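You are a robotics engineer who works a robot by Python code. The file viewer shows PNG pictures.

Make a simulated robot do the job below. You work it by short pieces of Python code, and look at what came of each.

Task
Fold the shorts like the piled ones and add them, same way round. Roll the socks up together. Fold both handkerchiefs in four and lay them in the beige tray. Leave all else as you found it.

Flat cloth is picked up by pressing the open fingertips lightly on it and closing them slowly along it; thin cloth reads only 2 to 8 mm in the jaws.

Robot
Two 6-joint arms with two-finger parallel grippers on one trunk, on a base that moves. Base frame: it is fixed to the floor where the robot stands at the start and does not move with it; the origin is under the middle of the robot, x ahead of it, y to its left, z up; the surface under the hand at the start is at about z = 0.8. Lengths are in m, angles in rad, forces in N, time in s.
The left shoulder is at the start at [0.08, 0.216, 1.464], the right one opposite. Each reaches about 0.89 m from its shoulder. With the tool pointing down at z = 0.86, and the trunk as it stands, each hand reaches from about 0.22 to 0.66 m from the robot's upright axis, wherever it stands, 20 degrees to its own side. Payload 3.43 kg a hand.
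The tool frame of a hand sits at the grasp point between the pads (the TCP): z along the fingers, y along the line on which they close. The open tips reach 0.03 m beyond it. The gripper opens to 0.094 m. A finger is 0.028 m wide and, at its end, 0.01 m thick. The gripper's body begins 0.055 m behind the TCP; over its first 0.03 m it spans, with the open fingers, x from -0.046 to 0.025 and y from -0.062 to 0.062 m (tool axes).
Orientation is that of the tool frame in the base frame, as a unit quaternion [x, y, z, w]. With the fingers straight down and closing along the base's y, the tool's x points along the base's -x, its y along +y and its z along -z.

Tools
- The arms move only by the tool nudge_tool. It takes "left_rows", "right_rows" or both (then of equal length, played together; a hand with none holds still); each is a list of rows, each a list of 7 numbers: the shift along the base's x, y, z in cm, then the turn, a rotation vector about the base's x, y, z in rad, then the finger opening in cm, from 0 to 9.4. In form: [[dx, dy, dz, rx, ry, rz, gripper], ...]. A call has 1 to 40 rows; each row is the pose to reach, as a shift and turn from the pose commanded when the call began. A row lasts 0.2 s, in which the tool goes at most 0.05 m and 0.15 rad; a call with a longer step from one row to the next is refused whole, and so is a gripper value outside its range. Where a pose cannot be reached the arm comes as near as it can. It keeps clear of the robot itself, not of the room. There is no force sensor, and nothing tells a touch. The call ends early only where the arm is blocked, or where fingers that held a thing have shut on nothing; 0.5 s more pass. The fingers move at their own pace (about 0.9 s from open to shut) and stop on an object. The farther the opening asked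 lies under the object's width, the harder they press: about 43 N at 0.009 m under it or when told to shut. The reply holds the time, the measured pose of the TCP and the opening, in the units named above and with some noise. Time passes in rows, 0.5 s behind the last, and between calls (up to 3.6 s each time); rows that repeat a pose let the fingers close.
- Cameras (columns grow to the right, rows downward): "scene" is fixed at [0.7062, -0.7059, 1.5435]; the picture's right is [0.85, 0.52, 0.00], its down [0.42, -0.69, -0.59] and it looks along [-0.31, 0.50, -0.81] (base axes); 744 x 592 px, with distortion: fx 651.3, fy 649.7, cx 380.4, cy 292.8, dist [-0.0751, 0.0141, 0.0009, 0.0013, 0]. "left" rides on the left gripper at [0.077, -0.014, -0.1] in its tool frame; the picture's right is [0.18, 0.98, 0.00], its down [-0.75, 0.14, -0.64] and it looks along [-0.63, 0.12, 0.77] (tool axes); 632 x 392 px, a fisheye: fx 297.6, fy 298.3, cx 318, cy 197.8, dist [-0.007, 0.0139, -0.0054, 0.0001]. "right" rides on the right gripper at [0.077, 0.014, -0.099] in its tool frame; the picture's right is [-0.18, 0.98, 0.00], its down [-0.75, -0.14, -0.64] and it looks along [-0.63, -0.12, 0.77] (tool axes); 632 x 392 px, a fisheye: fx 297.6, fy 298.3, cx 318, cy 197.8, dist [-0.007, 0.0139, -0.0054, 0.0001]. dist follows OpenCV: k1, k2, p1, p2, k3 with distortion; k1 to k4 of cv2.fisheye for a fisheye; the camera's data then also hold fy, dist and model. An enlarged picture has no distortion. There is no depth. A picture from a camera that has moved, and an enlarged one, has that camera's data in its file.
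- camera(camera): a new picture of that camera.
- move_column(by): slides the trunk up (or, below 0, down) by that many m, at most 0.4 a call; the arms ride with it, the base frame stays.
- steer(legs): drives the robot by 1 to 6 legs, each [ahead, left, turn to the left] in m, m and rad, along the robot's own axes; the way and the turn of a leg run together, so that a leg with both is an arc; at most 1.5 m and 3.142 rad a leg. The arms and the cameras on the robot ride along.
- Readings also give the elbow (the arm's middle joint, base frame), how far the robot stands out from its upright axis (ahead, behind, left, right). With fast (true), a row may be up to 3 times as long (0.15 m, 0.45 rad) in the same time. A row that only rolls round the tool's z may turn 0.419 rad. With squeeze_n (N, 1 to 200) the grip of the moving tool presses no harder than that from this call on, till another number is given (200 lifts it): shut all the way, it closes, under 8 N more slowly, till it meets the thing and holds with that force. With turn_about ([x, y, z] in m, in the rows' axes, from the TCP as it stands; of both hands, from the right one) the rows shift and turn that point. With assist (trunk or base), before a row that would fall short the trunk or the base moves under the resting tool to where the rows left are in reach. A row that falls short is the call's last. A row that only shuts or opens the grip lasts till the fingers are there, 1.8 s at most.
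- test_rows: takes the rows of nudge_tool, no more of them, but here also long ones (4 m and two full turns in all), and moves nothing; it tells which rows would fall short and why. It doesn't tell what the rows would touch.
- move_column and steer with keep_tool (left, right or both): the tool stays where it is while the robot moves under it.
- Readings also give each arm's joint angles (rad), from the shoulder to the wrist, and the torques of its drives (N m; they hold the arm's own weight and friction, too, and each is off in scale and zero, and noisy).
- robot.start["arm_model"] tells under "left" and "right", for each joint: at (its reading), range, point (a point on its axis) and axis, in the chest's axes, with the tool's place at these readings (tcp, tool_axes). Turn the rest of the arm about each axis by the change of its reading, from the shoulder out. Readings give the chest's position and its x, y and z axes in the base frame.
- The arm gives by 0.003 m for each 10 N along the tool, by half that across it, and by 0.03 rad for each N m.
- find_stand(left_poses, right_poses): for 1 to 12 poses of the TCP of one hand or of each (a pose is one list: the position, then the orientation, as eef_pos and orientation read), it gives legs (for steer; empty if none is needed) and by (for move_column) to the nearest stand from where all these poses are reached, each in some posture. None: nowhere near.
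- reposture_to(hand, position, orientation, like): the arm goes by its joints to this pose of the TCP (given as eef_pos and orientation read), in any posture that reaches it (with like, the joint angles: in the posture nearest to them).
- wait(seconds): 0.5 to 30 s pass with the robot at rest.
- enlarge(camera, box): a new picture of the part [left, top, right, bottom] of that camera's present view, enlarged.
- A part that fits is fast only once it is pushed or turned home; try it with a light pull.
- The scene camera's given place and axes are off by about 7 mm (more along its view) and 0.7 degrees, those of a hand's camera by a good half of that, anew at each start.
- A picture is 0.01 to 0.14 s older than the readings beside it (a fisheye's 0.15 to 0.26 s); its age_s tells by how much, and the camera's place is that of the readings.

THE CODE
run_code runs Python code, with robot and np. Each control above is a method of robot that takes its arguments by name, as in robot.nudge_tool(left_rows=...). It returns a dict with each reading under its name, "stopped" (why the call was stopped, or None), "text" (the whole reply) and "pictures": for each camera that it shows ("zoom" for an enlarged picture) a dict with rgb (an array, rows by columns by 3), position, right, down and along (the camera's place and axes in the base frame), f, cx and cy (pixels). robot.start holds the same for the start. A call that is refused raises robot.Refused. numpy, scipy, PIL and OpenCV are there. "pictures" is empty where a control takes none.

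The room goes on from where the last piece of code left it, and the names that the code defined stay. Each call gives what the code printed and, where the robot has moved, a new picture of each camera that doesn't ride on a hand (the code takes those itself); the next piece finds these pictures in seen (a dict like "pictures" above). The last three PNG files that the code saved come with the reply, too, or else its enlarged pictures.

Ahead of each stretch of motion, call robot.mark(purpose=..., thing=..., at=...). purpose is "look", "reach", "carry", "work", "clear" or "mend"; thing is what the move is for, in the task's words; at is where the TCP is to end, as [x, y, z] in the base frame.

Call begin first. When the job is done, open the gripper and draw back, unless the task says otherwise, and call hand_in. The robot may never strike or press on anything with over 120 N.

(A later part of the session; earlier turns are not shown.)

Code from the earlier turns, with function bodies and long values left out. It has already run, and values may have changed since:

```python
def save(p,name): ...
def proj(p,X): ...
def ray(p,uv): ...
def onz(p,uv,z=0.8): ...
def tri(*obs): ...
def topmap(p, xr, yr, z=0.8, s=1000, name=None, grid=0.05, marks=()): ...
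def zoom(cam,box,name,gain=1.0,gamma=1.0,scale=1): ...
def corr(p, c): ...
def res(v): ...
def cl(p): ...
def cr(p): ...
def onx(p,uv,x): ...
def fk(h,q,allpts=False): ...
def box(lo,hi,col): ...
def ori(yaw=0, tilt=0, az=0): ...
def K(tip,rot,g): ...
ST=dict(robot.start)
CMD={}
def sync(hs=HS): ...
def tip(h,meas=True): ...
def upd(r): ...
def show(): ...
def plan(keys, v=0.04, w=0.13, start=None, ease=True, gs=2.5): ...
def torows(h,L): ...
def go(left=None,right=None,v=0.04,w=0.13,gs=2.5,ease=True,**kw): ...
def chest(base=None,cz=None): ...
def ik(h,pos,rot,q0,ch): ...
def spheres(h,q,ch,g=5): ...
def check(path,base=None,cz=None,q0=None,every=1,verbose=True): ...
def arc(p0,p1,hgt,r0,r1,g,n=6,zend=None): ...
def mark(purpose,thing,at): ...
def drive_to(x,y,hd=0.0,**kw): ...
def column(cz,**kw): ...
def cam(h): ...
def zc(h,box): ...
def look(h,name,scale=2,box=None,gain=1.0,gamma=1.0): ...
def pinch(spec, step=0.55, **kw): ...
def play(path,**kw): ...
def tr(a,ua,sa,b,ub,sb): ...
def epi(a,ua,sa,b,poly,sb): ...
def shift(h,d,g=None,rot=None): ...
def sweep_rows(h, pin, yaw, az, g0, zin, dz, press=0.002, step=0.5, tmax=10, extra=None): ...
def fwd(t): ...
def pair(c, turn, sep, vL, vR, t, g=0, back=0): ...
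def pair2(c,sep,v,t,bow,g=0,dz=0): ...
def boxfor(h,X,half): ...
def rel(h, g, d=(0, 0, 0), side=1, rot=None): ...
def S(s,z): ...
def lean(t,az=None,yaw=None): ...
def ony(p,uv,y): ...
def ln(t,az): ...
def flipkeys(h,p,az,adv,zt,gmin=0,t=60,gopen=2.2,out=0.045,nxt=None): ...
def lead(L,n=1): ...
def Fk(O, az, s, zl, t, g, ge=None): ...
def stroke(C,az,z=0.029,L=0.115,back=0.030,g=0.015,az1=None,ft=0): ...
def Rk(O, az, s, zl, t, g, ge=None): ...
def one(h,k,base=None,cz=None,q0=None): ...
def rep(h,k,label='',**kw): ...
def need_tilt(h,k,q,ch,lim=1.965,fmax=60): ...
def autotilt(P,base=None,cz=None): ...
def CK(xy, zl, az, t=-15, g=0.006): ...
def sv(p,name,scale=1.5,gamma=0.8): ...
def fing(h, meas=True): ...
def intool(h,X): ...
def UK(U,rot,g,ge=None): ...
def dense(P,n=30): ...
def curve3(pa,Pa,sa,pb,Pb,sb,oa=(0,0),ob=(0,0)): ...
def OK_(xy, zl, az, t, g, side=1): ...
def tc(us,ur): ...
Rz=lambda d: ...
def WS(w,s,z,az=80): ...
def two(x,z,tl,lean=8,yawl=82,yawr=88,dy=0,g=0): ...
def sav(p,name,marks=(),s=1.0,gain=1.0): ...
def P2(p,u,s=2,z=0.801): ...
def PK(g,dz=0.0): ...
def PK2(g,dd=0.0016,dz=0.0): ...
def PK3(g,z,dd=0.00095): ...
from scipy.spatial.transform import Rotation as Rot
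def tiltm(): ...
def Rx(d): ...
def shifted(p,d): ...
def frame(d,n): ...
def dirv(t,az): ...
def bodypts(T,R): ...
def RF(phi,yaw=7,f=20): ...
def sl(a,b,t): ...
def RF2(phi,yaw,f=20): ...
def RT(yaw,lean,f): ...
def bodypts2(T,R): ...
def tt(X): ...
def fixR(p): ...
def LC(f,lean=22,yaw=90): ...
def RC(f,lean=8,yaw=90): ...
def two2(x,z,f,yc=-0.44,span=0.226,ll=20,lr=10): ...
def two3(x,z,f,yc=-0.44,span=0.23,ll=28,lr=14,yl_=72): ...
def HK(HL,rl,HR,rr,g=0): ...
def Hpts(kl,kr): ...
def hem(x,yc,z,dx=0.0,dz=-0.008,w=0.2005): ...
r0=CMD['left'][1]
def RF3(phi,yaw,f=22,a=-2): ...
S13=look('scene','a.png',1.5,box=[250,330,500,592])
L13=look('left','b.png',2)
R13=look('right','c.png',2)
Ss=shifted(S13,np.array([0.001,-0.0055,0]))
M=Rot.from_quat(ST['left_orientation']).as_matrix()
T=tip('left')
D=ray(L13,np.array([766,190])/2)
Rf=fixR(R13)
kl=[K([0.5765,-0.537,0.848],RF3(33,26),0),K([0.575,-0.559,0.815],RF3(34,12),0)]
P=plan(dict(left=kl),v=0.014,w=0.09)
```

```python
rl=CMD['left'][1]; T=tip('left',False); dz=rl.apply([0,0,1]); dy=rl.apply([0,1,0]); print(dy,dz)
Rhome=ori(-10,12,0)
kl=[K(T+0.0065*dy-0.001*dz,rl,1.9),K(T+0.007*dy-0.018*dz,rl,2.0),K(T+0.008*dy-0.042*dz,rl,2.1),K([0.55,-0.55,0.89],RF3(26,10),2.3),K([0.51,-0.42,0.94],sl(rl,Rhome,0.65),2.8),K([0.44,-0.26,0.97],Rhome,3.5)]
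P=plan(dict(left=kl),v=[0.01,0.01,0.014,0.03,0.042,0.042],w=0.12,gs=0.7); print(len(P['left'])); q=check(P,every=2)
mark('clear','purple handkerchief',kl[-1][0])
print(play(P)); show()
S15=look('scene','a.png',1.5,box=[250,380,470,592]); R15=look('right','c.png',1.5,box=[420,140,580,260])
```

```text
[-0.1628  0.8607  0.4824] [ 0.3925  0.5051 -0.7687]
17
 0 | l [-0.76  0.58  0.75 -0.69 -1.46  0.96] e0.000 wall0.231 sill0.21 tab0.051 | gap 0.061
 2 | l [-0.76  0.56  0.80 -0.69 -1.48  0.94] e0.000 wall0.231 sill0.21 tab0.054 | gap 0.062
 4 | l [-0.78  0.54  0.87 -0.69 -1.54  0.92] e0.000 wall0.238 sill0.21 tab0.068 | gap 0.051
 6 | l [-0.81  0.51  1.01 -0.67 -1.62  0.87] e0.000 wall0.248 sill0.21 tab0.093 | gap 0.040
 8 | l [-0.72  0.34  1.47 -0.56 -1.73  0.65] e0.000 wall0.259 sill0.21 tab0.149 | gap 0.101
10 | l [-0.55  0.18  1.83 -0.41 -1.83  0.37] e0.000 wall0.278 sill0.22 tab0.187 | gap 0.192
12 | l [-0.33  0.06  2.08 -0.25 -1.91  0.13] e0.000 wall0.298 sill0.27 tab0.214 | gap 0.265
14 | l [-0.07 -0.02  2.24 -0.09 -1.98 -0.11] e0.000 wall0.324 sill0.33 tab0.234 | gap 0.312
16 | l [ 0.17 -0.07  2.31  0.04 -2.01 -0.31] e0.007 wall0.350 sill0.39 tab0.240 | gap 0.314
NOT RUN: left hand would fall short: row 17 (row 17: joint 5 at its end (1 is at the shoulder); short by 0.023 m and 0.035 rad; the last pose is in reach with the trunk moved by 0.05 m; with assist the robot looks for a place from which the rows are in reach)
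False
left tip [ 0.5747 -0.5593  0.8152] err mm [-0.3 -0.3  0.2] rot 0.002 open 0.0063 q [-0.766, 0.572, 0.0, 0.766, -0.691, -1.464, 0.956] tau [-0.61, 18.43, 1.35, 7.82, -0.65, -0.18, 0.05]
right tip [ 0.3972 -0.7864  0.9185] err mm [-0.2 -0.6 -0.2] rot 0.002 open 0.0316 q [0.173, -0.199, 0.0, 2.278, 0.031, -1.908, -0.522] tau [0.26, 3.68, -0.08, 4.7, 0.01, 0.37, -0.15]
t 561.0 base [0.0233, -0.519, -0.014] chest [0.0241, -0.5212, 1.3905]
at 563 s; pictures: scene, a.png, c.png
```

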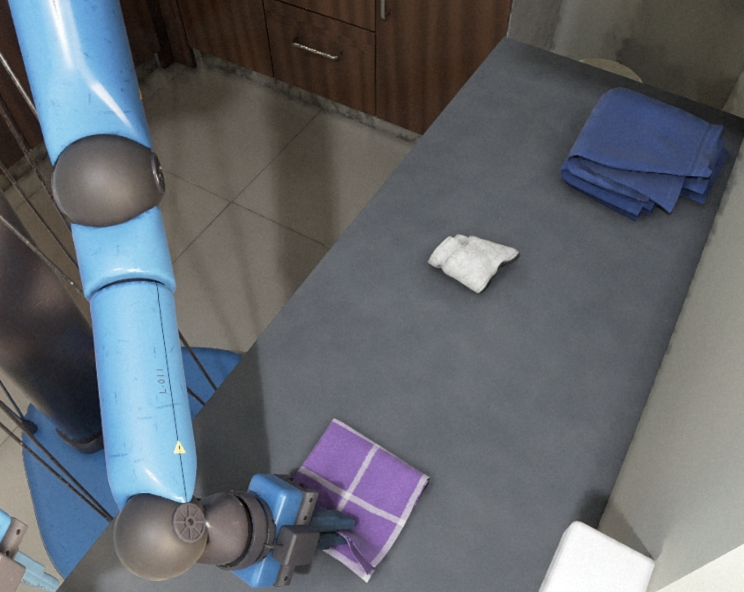

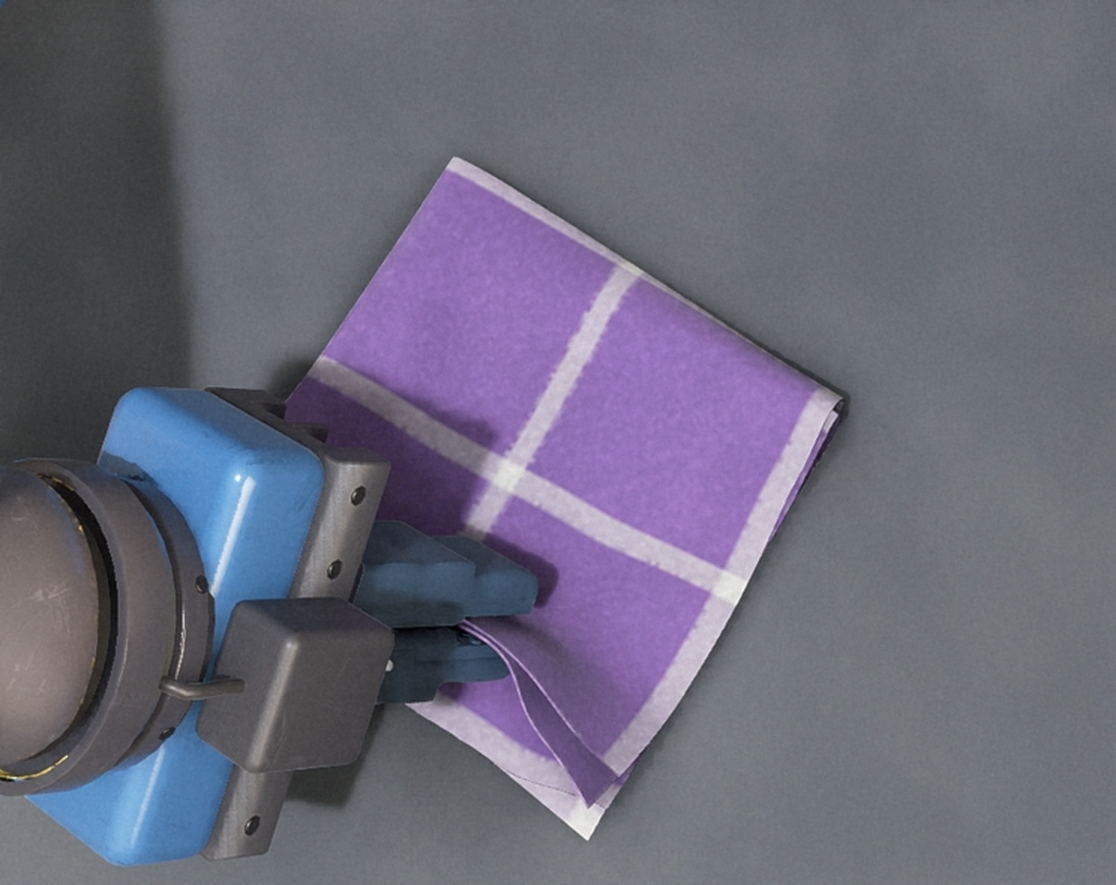

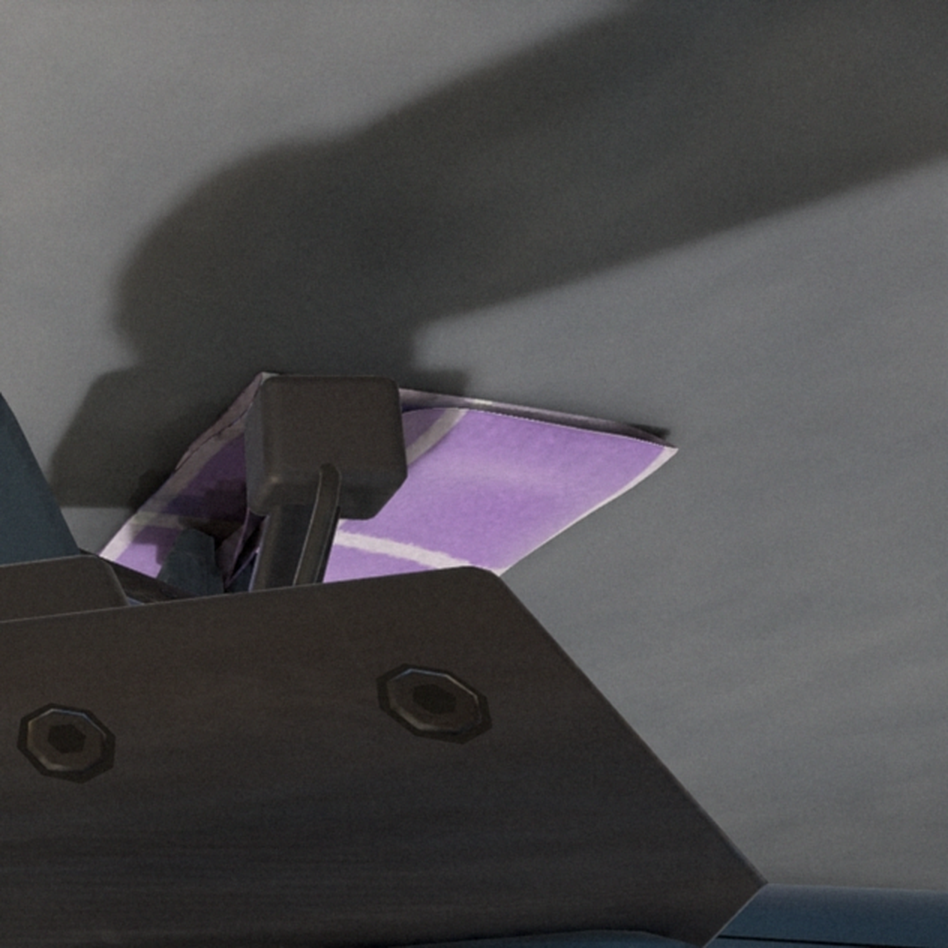

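```python
Rhome=ori(-5,24,0)
kl=[K(T+0.0065*dy-0.001*dz,rl,1.9),K(T+0.007*dy-0.018*dz,rl,2.0),K(T+0.008*dy-0.042*dz,rl,2.1),K([0.55,-0.55,0.89],RF3(26,10),2.3),K([0.51,-0.42,0.935],sl(rl,Rhome,0.65),2.8),K([0.44,-0.25,0.96],Rhome,3.5)]
P=plan(dict(left=kl),v=[0.01,0.01,0.014,0.03,0.042,0.042],w=0.12,gs=0.7); print(len(P['left'])); q=check(P,every=4)
mark('clear','purple handkerchief',kl[-1][0])
print(play(P)); show()
S15=look('scene','a.png',1.5,box=[250,380,470,592]); R15=look('right','c.png',1.5,box=[420,140,580,260]); L15=look('left','b.png',2)
```

```text
18
 0 | l [-0.76  0.58  0.75 -0.69 -1.46  0.96] e0.000 wall0.231 sill0.21 tab0.051 | gap 0.061
 4 | l [-0.78  0.54  0.86 -0.69 -1.53  0.92] e0.000 wall0.237 sill0.21 tab0.066 | gap 0.053
 8 | l [-0.74  0.37  1.39 -0.59 -1.71  0.70] e0.000 wall0.256 sill0.21 tab0.140 | gap 0.085
12 | l [-0.43  0.00  2.07 -0.35 -1.73  0.29] e0.000 wall0.301 sill0.27 tab0.197 | gap 0.241
16 | l [ 0.14 -0.20  2.36  0.03 -1.74 -0.19] e0.000 wall0.357 sill0.39 tab0.225 | gap 0.304
17 | l [ 0.24 -0.21  2.37  0.09 -1.75 -0.28] e0.000 wall0.365 sill0.41 tab0.227 | gap 0.300
True
left tip [ 0.44   -0.2504  0.9606] err mm [-0.  -0.4  0.6] rot 0.006 open 0.0343 q [0.248, -0.215, 0.0, 2.379, 0.096, -1.749, -0.288] tau [-1.16, 3.73, 1.12, 7.98, 0.06, 0.59, 0.18]
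right tip [ 0.3974 -0.7866  0.9184] err mm [-0.  -0.8 -0.3] rot 0.002 open 0.0316 q [0.173, -0.199, 0.0, 2.278, 0.031, -1.908, -0.522] tau [0.11, 3.52, -0.13, 4.49, -0.03, 0.34, -0.16]
t 567.6 base [0.0233, -0.5191, -0.014] chest [0.0243, -0.5214, 1.3905]
at 568 s; pictures: scene, a.png, c.png, b.png
```

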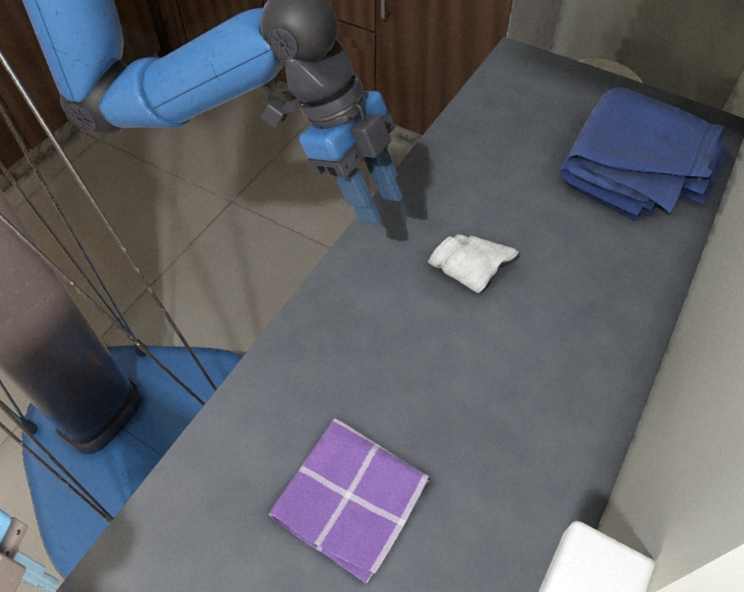

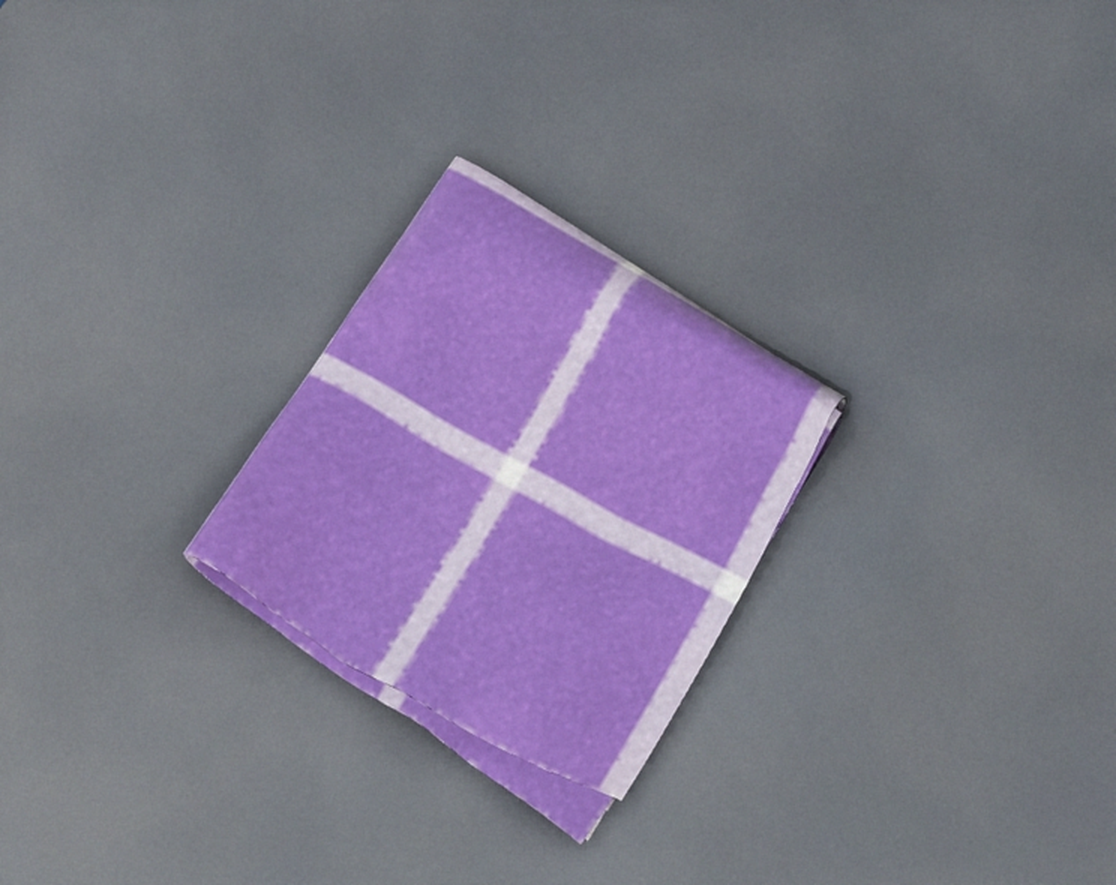

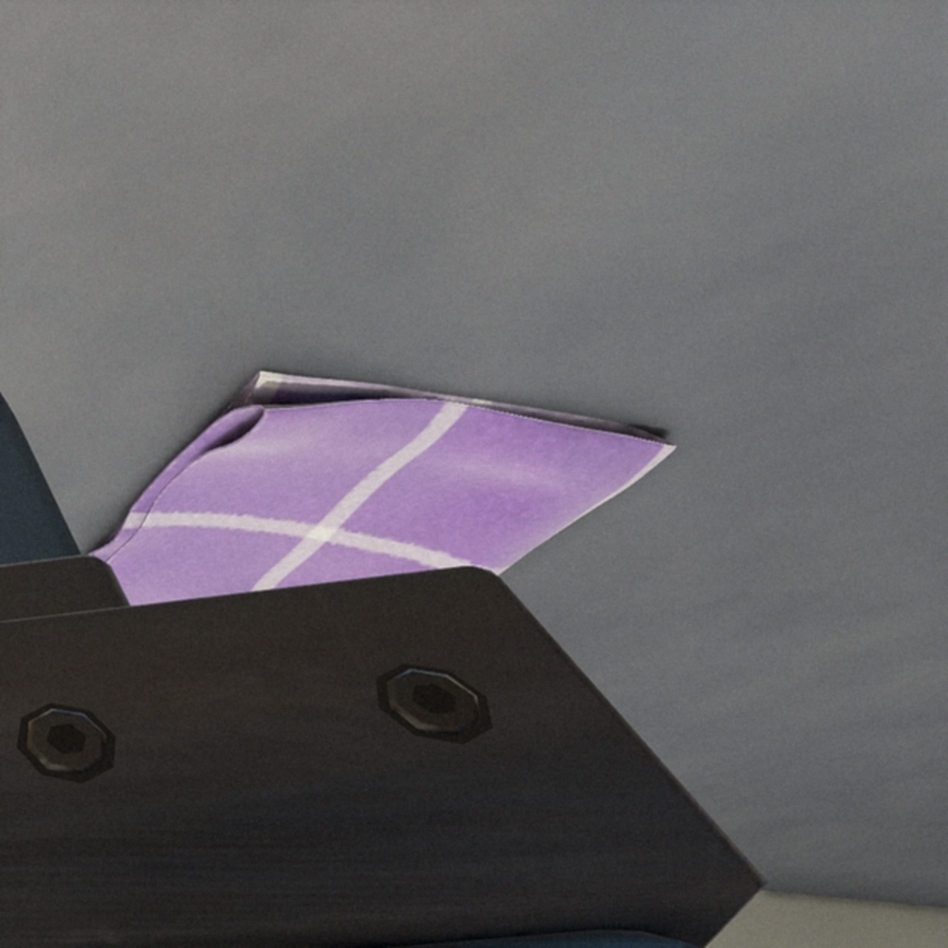

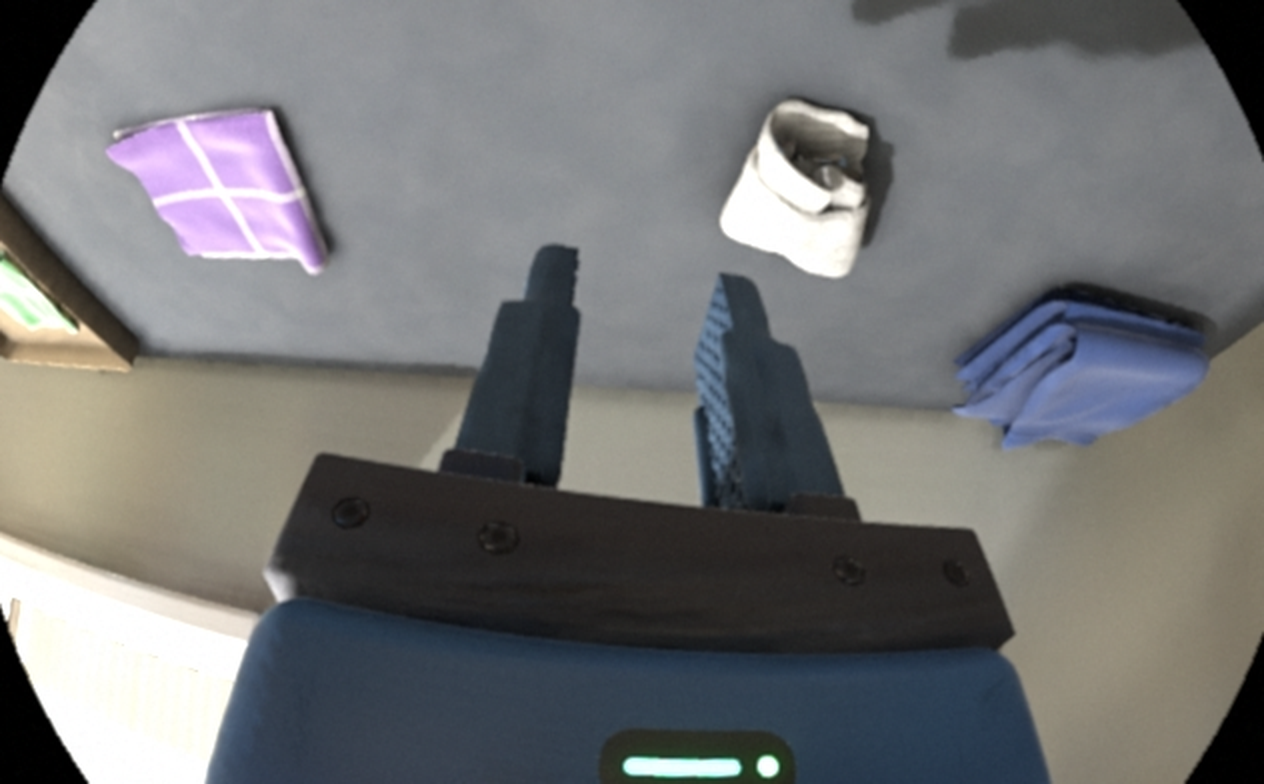

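```python
Ss=shifted(S15,np.array([0.0,-0.0035,0]))
for n,a,b in [('fold2 near',(457,157),(272,109)),('fold2 mid',(630,268),(298,193)),('fold2 far',(843,398),(318,270)),('cross',(510,472),(219,191)),('foldcorner',(186,553),(109,152))]:
    print(n,tr(Ss,a,1.5,L15,b,2),P2(Ss,a,1.5,0.81))
Rc=ori(1,0,0); Tc=np.array([0.558,-0.4575,0.8008])
kr=[K([0.47,-0.63,0.90],sl(CMD['right'][1],Rc,0.5),3.2),K([0.55,-0.475,0.86],Rc,3.2),K(Tc+[0,0,0.031],Rc,3.2)]
P=plan(dict(right=kr),v=[0.042,0.038,0.02],w=0.13); print(len(P['right'])); q=check(P,every=3)
mark('reach','purple handkerchief',kr[-1][0])
print(play(P)); show()
R16=look('right','c.png',2); L16=look('left','b.png',1.5,box=[30,20,190,160])
```

```text
fold2 near (array([ 0.492 , -0.4496,  0.8038]), np.float64(0.001)) [ 0.4931 -0.4524  0.81  ]
fold2 mid (array([ 0.5557, -0.4541,  0.8078]), np.float64(0.0009)) [ 0.5555 -0.4556  0.81  ]
fold2 far (array([ 0.6269, -0.4609,  0.8157]), np.float64(0.0017)) [ 0.6273 -0.4576  0.81  ]
cross (array([ 0.5563, -0.5215,  0.8013]), np.float64(0.0006)) [ 0.5576 -0.524   0.81  ]
foldcorner (array([ 0.4975, -0.5868,  0.8123]), np.float64(0.0038)) [ 0.4936 -0.5885  0.81  ]
12
 0 | r [ 0.09 -0.17  2.25  0.01 -1.92 -0.43] e0.000 wall0.377 sill0.32 tab0.192 | gap 0.303
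 3 | r [-0.25  0.01  2.02 -0.04 -1.94  0.01] e0.000 wall0.319 sill0.26 tab0.181 | gap 0.281
 6 | r [-0.45  0.26  1.65 -0.03 -1.87  0.32] e0.000 wall0.258 sill0.20 tab0.163 | gap 0.201
 9 | r [-0.54  0.49  1.21  0.00 -1.70  0.51] e0.000 wall0.211 sill0.17 tab0.135 | gap 0.146
11 | r [-0.56  0.54  1.05  0.00 -1.59  0.53] e0.000 wall0.205 sill0.17 tab0.110 | gap 0.136
True
left tip [ 0.4399 -0.2504  0.9603] err mm [-0.1 -0.4  0.3] rot 0.007 open 0.0343 q [0.244, -0.216, 0.0, 2.377, 0.094, -1.747, -0.286] tau [-0.71, 4.28, 1.37, 8.22, 0.14, 0.47, 0.09]
right tip [ 0.5578 -0.4585  0.8318] err mm [-0.2 -1.   0. ] rot 0.002 open 0.0316 q [-0.562, 0.538, 0.0, 1.051, 0.002, -1.59, 0.532] tau [0.44, 15.29, 0.01, 4.85, 0.06, -0.01, -0.23]
t 570.5 base [0.0233, -0.5191, -0.014] chest [0.0243, -0.5211, 1.3905]
at 570 s; pictures: scene, c.png, b.png
```

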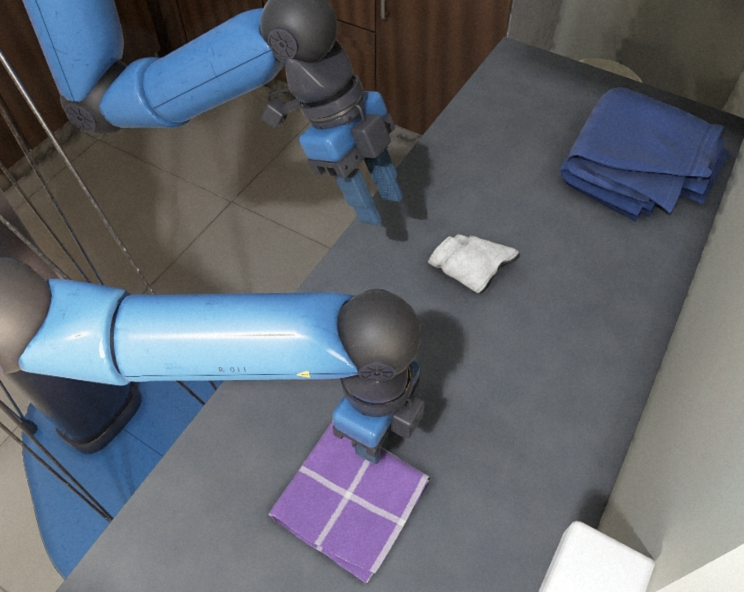

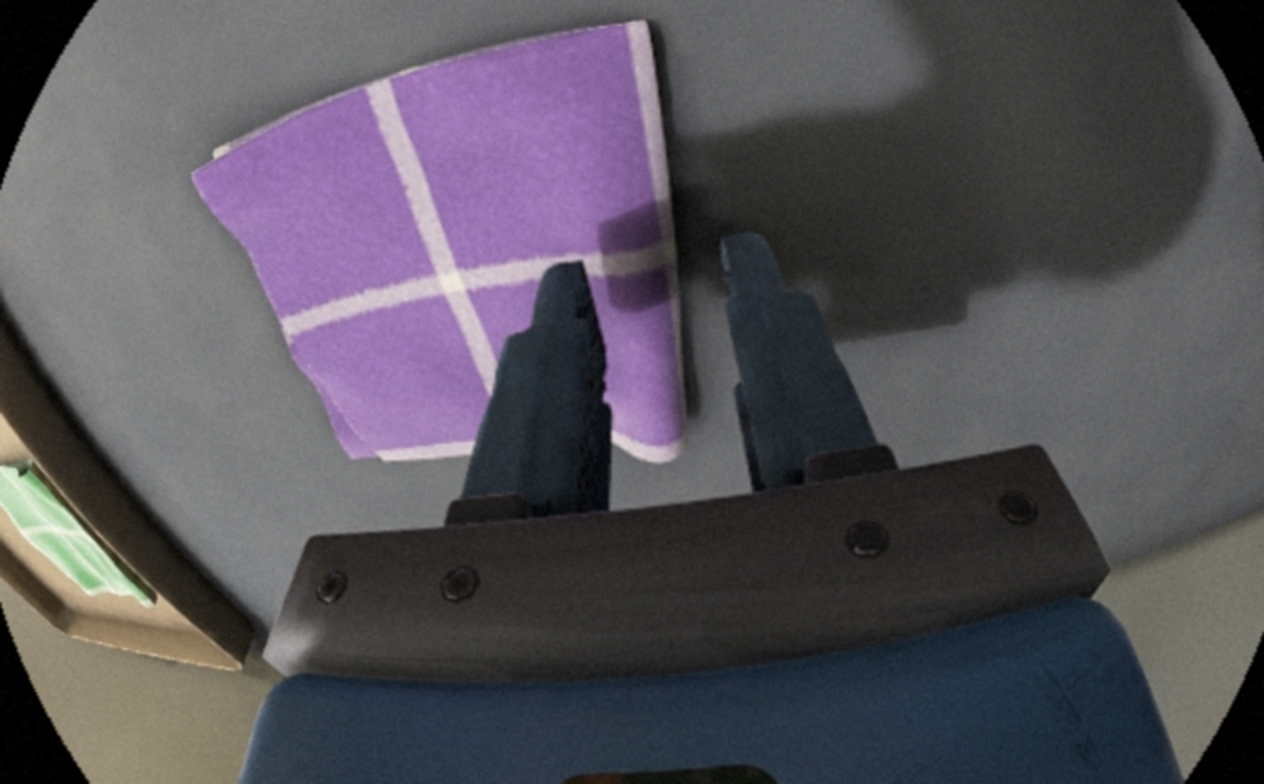

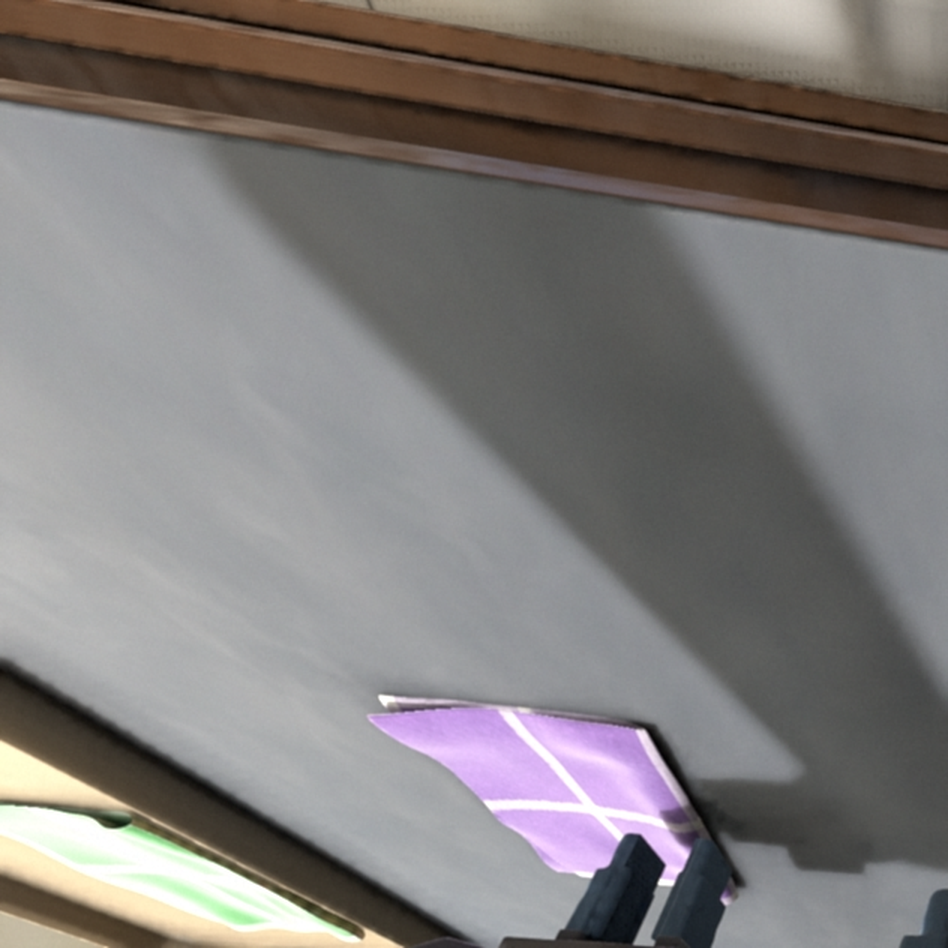

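```python
Rf=fixR(R16)
for u in ((646,22),(677,255),(686,420)): print(P2(Rf,u,2,0.808))
print('end',P2(Rf,(284,327),2,0.805),P2(Rf,(350,458),2,0.805),P2(Rf,(192,176),2,0.818))
Rf13=fixR(R13)
print('tray floor',[P2(Rf13,u,2,0.803) for u in ((90,65),(668,65),(275,510))])
print('rim',[P2(Rf13,u,2,0.835) for u in ((55,75),(690,60),(620,440),(275,530))])
print('green',[P2(Rf13,u,2,0.806) for u in ((310,392),(480,412),(355,495))])
```

```text
[ 0.4922 -0.4503  0.808 ]
[ 0.5583 -0.452   0.808 ]
[ 0.6218 -0.4569  0.808 ]
end [ 0.5583 -0.5893  0.805 ] [ 0.6231 -0.5942  0.805 ] [ 0.4947 -0.5853  0.818 ]
tray floor [array([ 0.3711, -1.0746,  0.803 ]), array([ 0.3716, -0.7876,  0.803 ]), array([ 0.8095, -1.0873,  0.803 ])]
rim [array([ 0.3623, -1.0649,  0.835 ]), array([ 0.3582, -0.7834,  0.835 ]), array([ 0.5711, -0.7752,  0.835 ]), array([ 0.7826, -1.0653,  0.835 ])]
green [array([ 0.6038, -0.9828,  0.806 ]), array([ 0.6   , -0.8621,  0.806 ]), array([ 0.7399, -0.9801,  0.806 ])]
at 570 s; pictures: none, as the robot has not moved
```

```python
Rc=ori(-3,0,0); Tc=np.array([0.5585,-0.4595,0.8008])
mark('reach','purple handkerchief',K(Tc,Rc,3)[0])
P=plan(dict(right=[K(Tc+[0,0,0.009],Rc,3.2),K(Tc,Rc,3.2),K(Tc+[0,-0.0005,0],Rc,1.6),K(Tc+[0,-0.001,0.0005],Rc,0.0),K(Tc+[0,-0.001,0.0012],Rc,0.0)]),v=[0.015,0.005,0.01,0.01,0.0004],gs=0.55,ease=False); print(len(P['right']))
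print(play(P)); show()
R17=look('right','c.png',2); L17=look('left','b.png',1.5,box=[70,70,190,170])
```

```text
11
True
left tip [ 0.4396 -0.2502  0.9605] err mm [-0.4 -0.2  0.5] rot 0.007 open 0.0343 q [0.244, -0.216, 0.0, 2.377, 0.094, -1.747, -0.286] tau [-0.99, 4.19, 1.22, 8.18, 0.12, 0.53, 0.1]
right tip [ 0.5585 -0.4599  0.8028] err mm [0.  0.6 0.8] rot 0.007 open 0.0019 q [-0.559, 0.548, 0.0, 0.941, 0.003, -1.484, 0.599] tau [1.11, 13.37, -0.09, 3.71, -0.53, -0.09, -0.16]
t 583.4 base [0.0233, -0.519, -0.014] chest [0.0237, -0.5209, 1.3905]
at 583 s; pictures: scene, c.png, b.png
```

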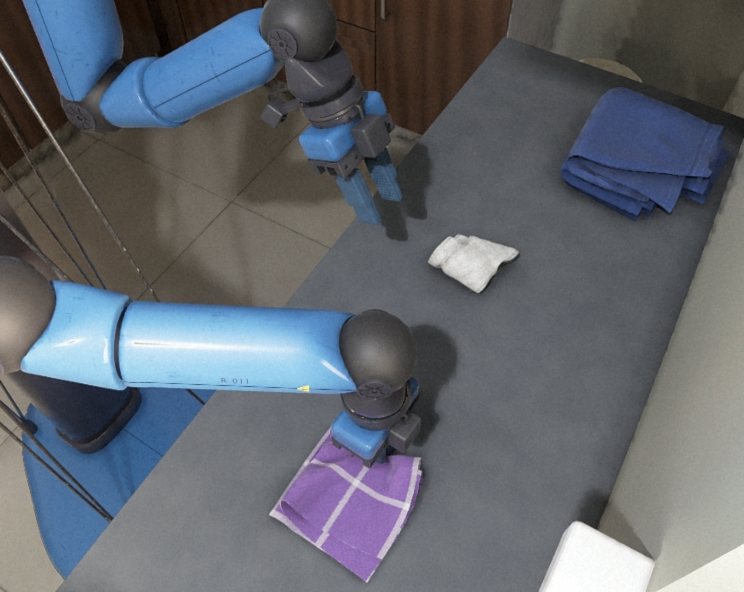

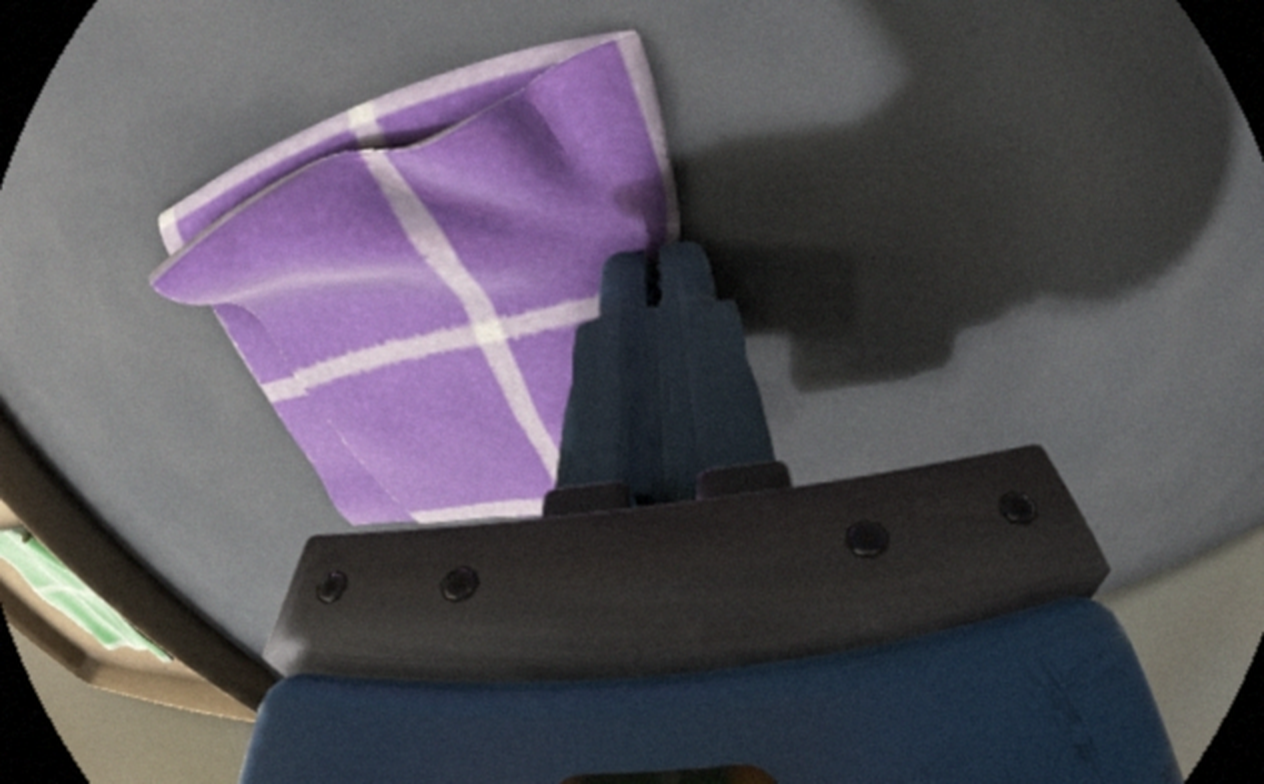

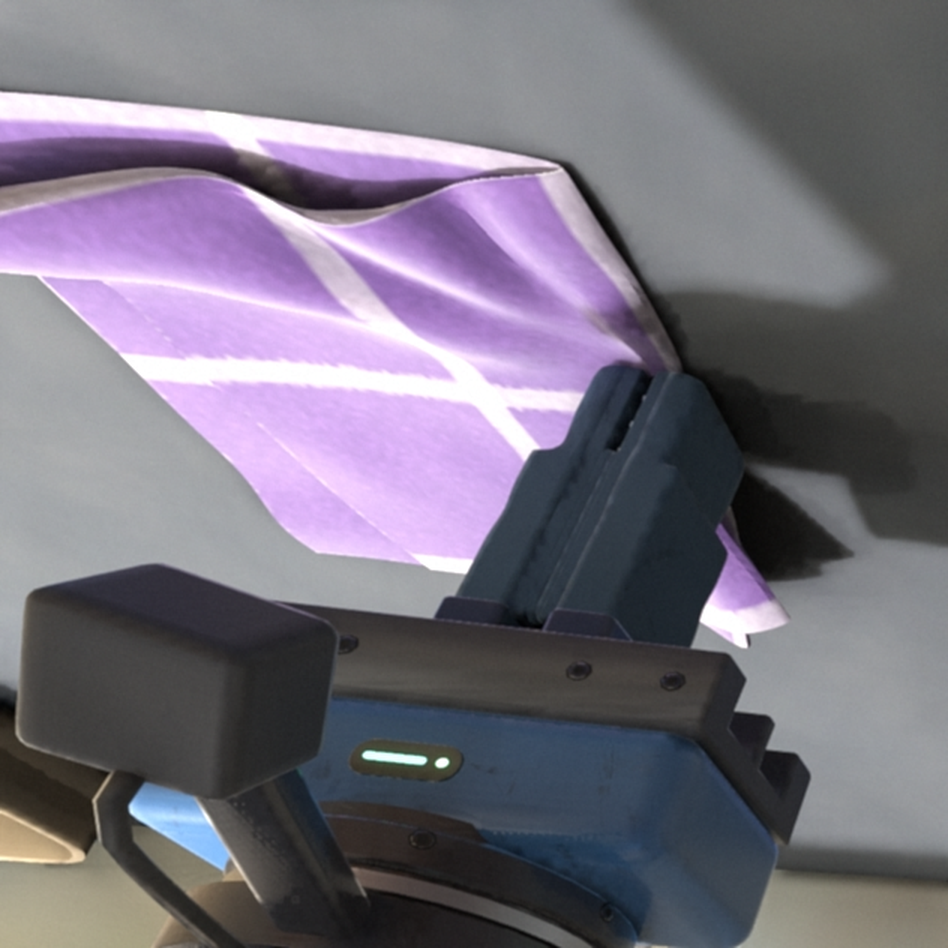

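```python
S17=look('scene','a.png',1.5,box=[255,400,445,592]); Rz17=look('right','c.png',1.5,box=[285,90,375,170],gain=1.8,gamma=0.7); Lz17=look('left','b.png',1.5,box=[130,100,185,160],gain=1.2,gamma=0.8)
```

```text
at 583 s; pictures: a.png, c.png, b.png
```

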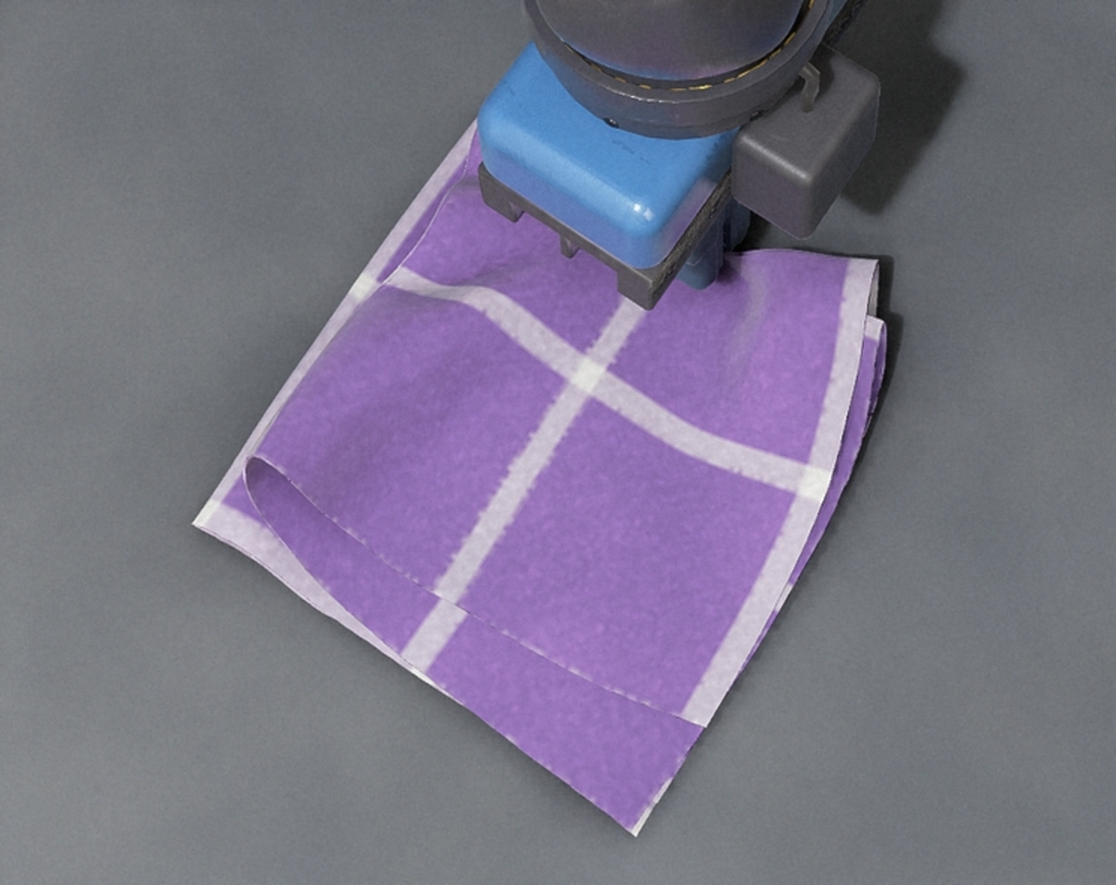

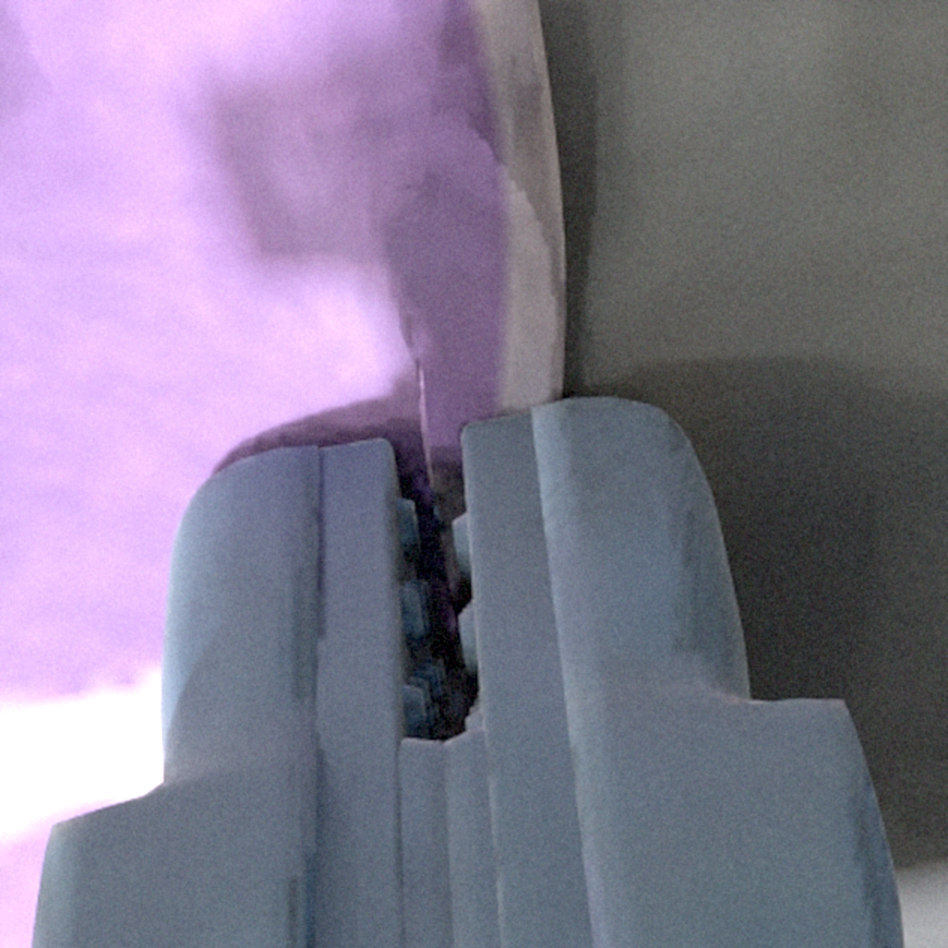

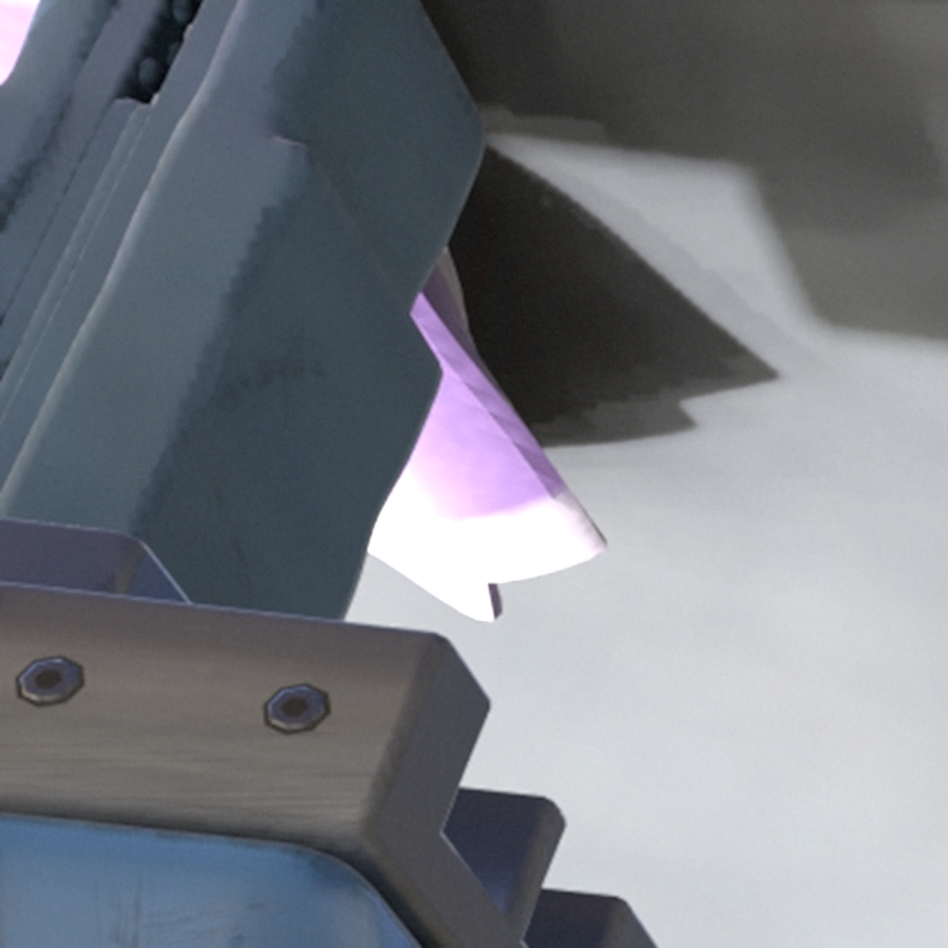

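```python
T=tip('right',False); yv=Rc.apply([0,1,0])
Rs=lambda a: Rz(-3)*Rx(-a)*ori(0,0,0)
kr=[K(T-0.004*yv+[0,0,-0.0003],Rc,1.0),K(T-0.0095*yv+[0,0,-0.0003],Rc,2.05),K(T-0.0095*yv+[0,0,0.006],Rc,2.1),K(T-0.001*yv+[0,0,0.02],Rs(6),3.3)]
P=plan(dict(right=kr),v=[0.002,0.002,0.004,0.01],gs=0.5,ease=False); print(len(P['right']))
mark('mend','purple handkerchief',kr[-1][0])
print(play(P)); show()
S18=look('scene','a.png',1.5,box=[255,400,445,592]); R18=look('right','c.png',2); L18=look('left','b.png',1.5,box=[40,40,190,170])
```

```text
9
True
left tip [ 0.44   -0.2503  0.9604] err mm [ 0.  -0.3  0.4] rot 0.007 open 0.0343 q [0.244, -0.216, 0.0, 2.377, 0.094, -1.747, -0.286] tau [-0.81, 4.22, 1.03, 7.98, 0.18, 0.49, 0.11]
right tip [ 0.5584 -0.462   0.8219] err mm [-0.1 -0.5 -0.1] rot 0.003 open 0.0325 q [-0.592, 0.59, 0.0, 0.925, -0.08, -1.576, 0.635] tau [-0.11, 15.83, -0.28, 4.38, -0.11, 0.09, -0.15]
t 585.7 base [0.0233, -0.519, -0.014] chest [0.0243, -0.5209, 1.3905]
at 586 s; pictures: scene, a.png, c.png, b.png
```

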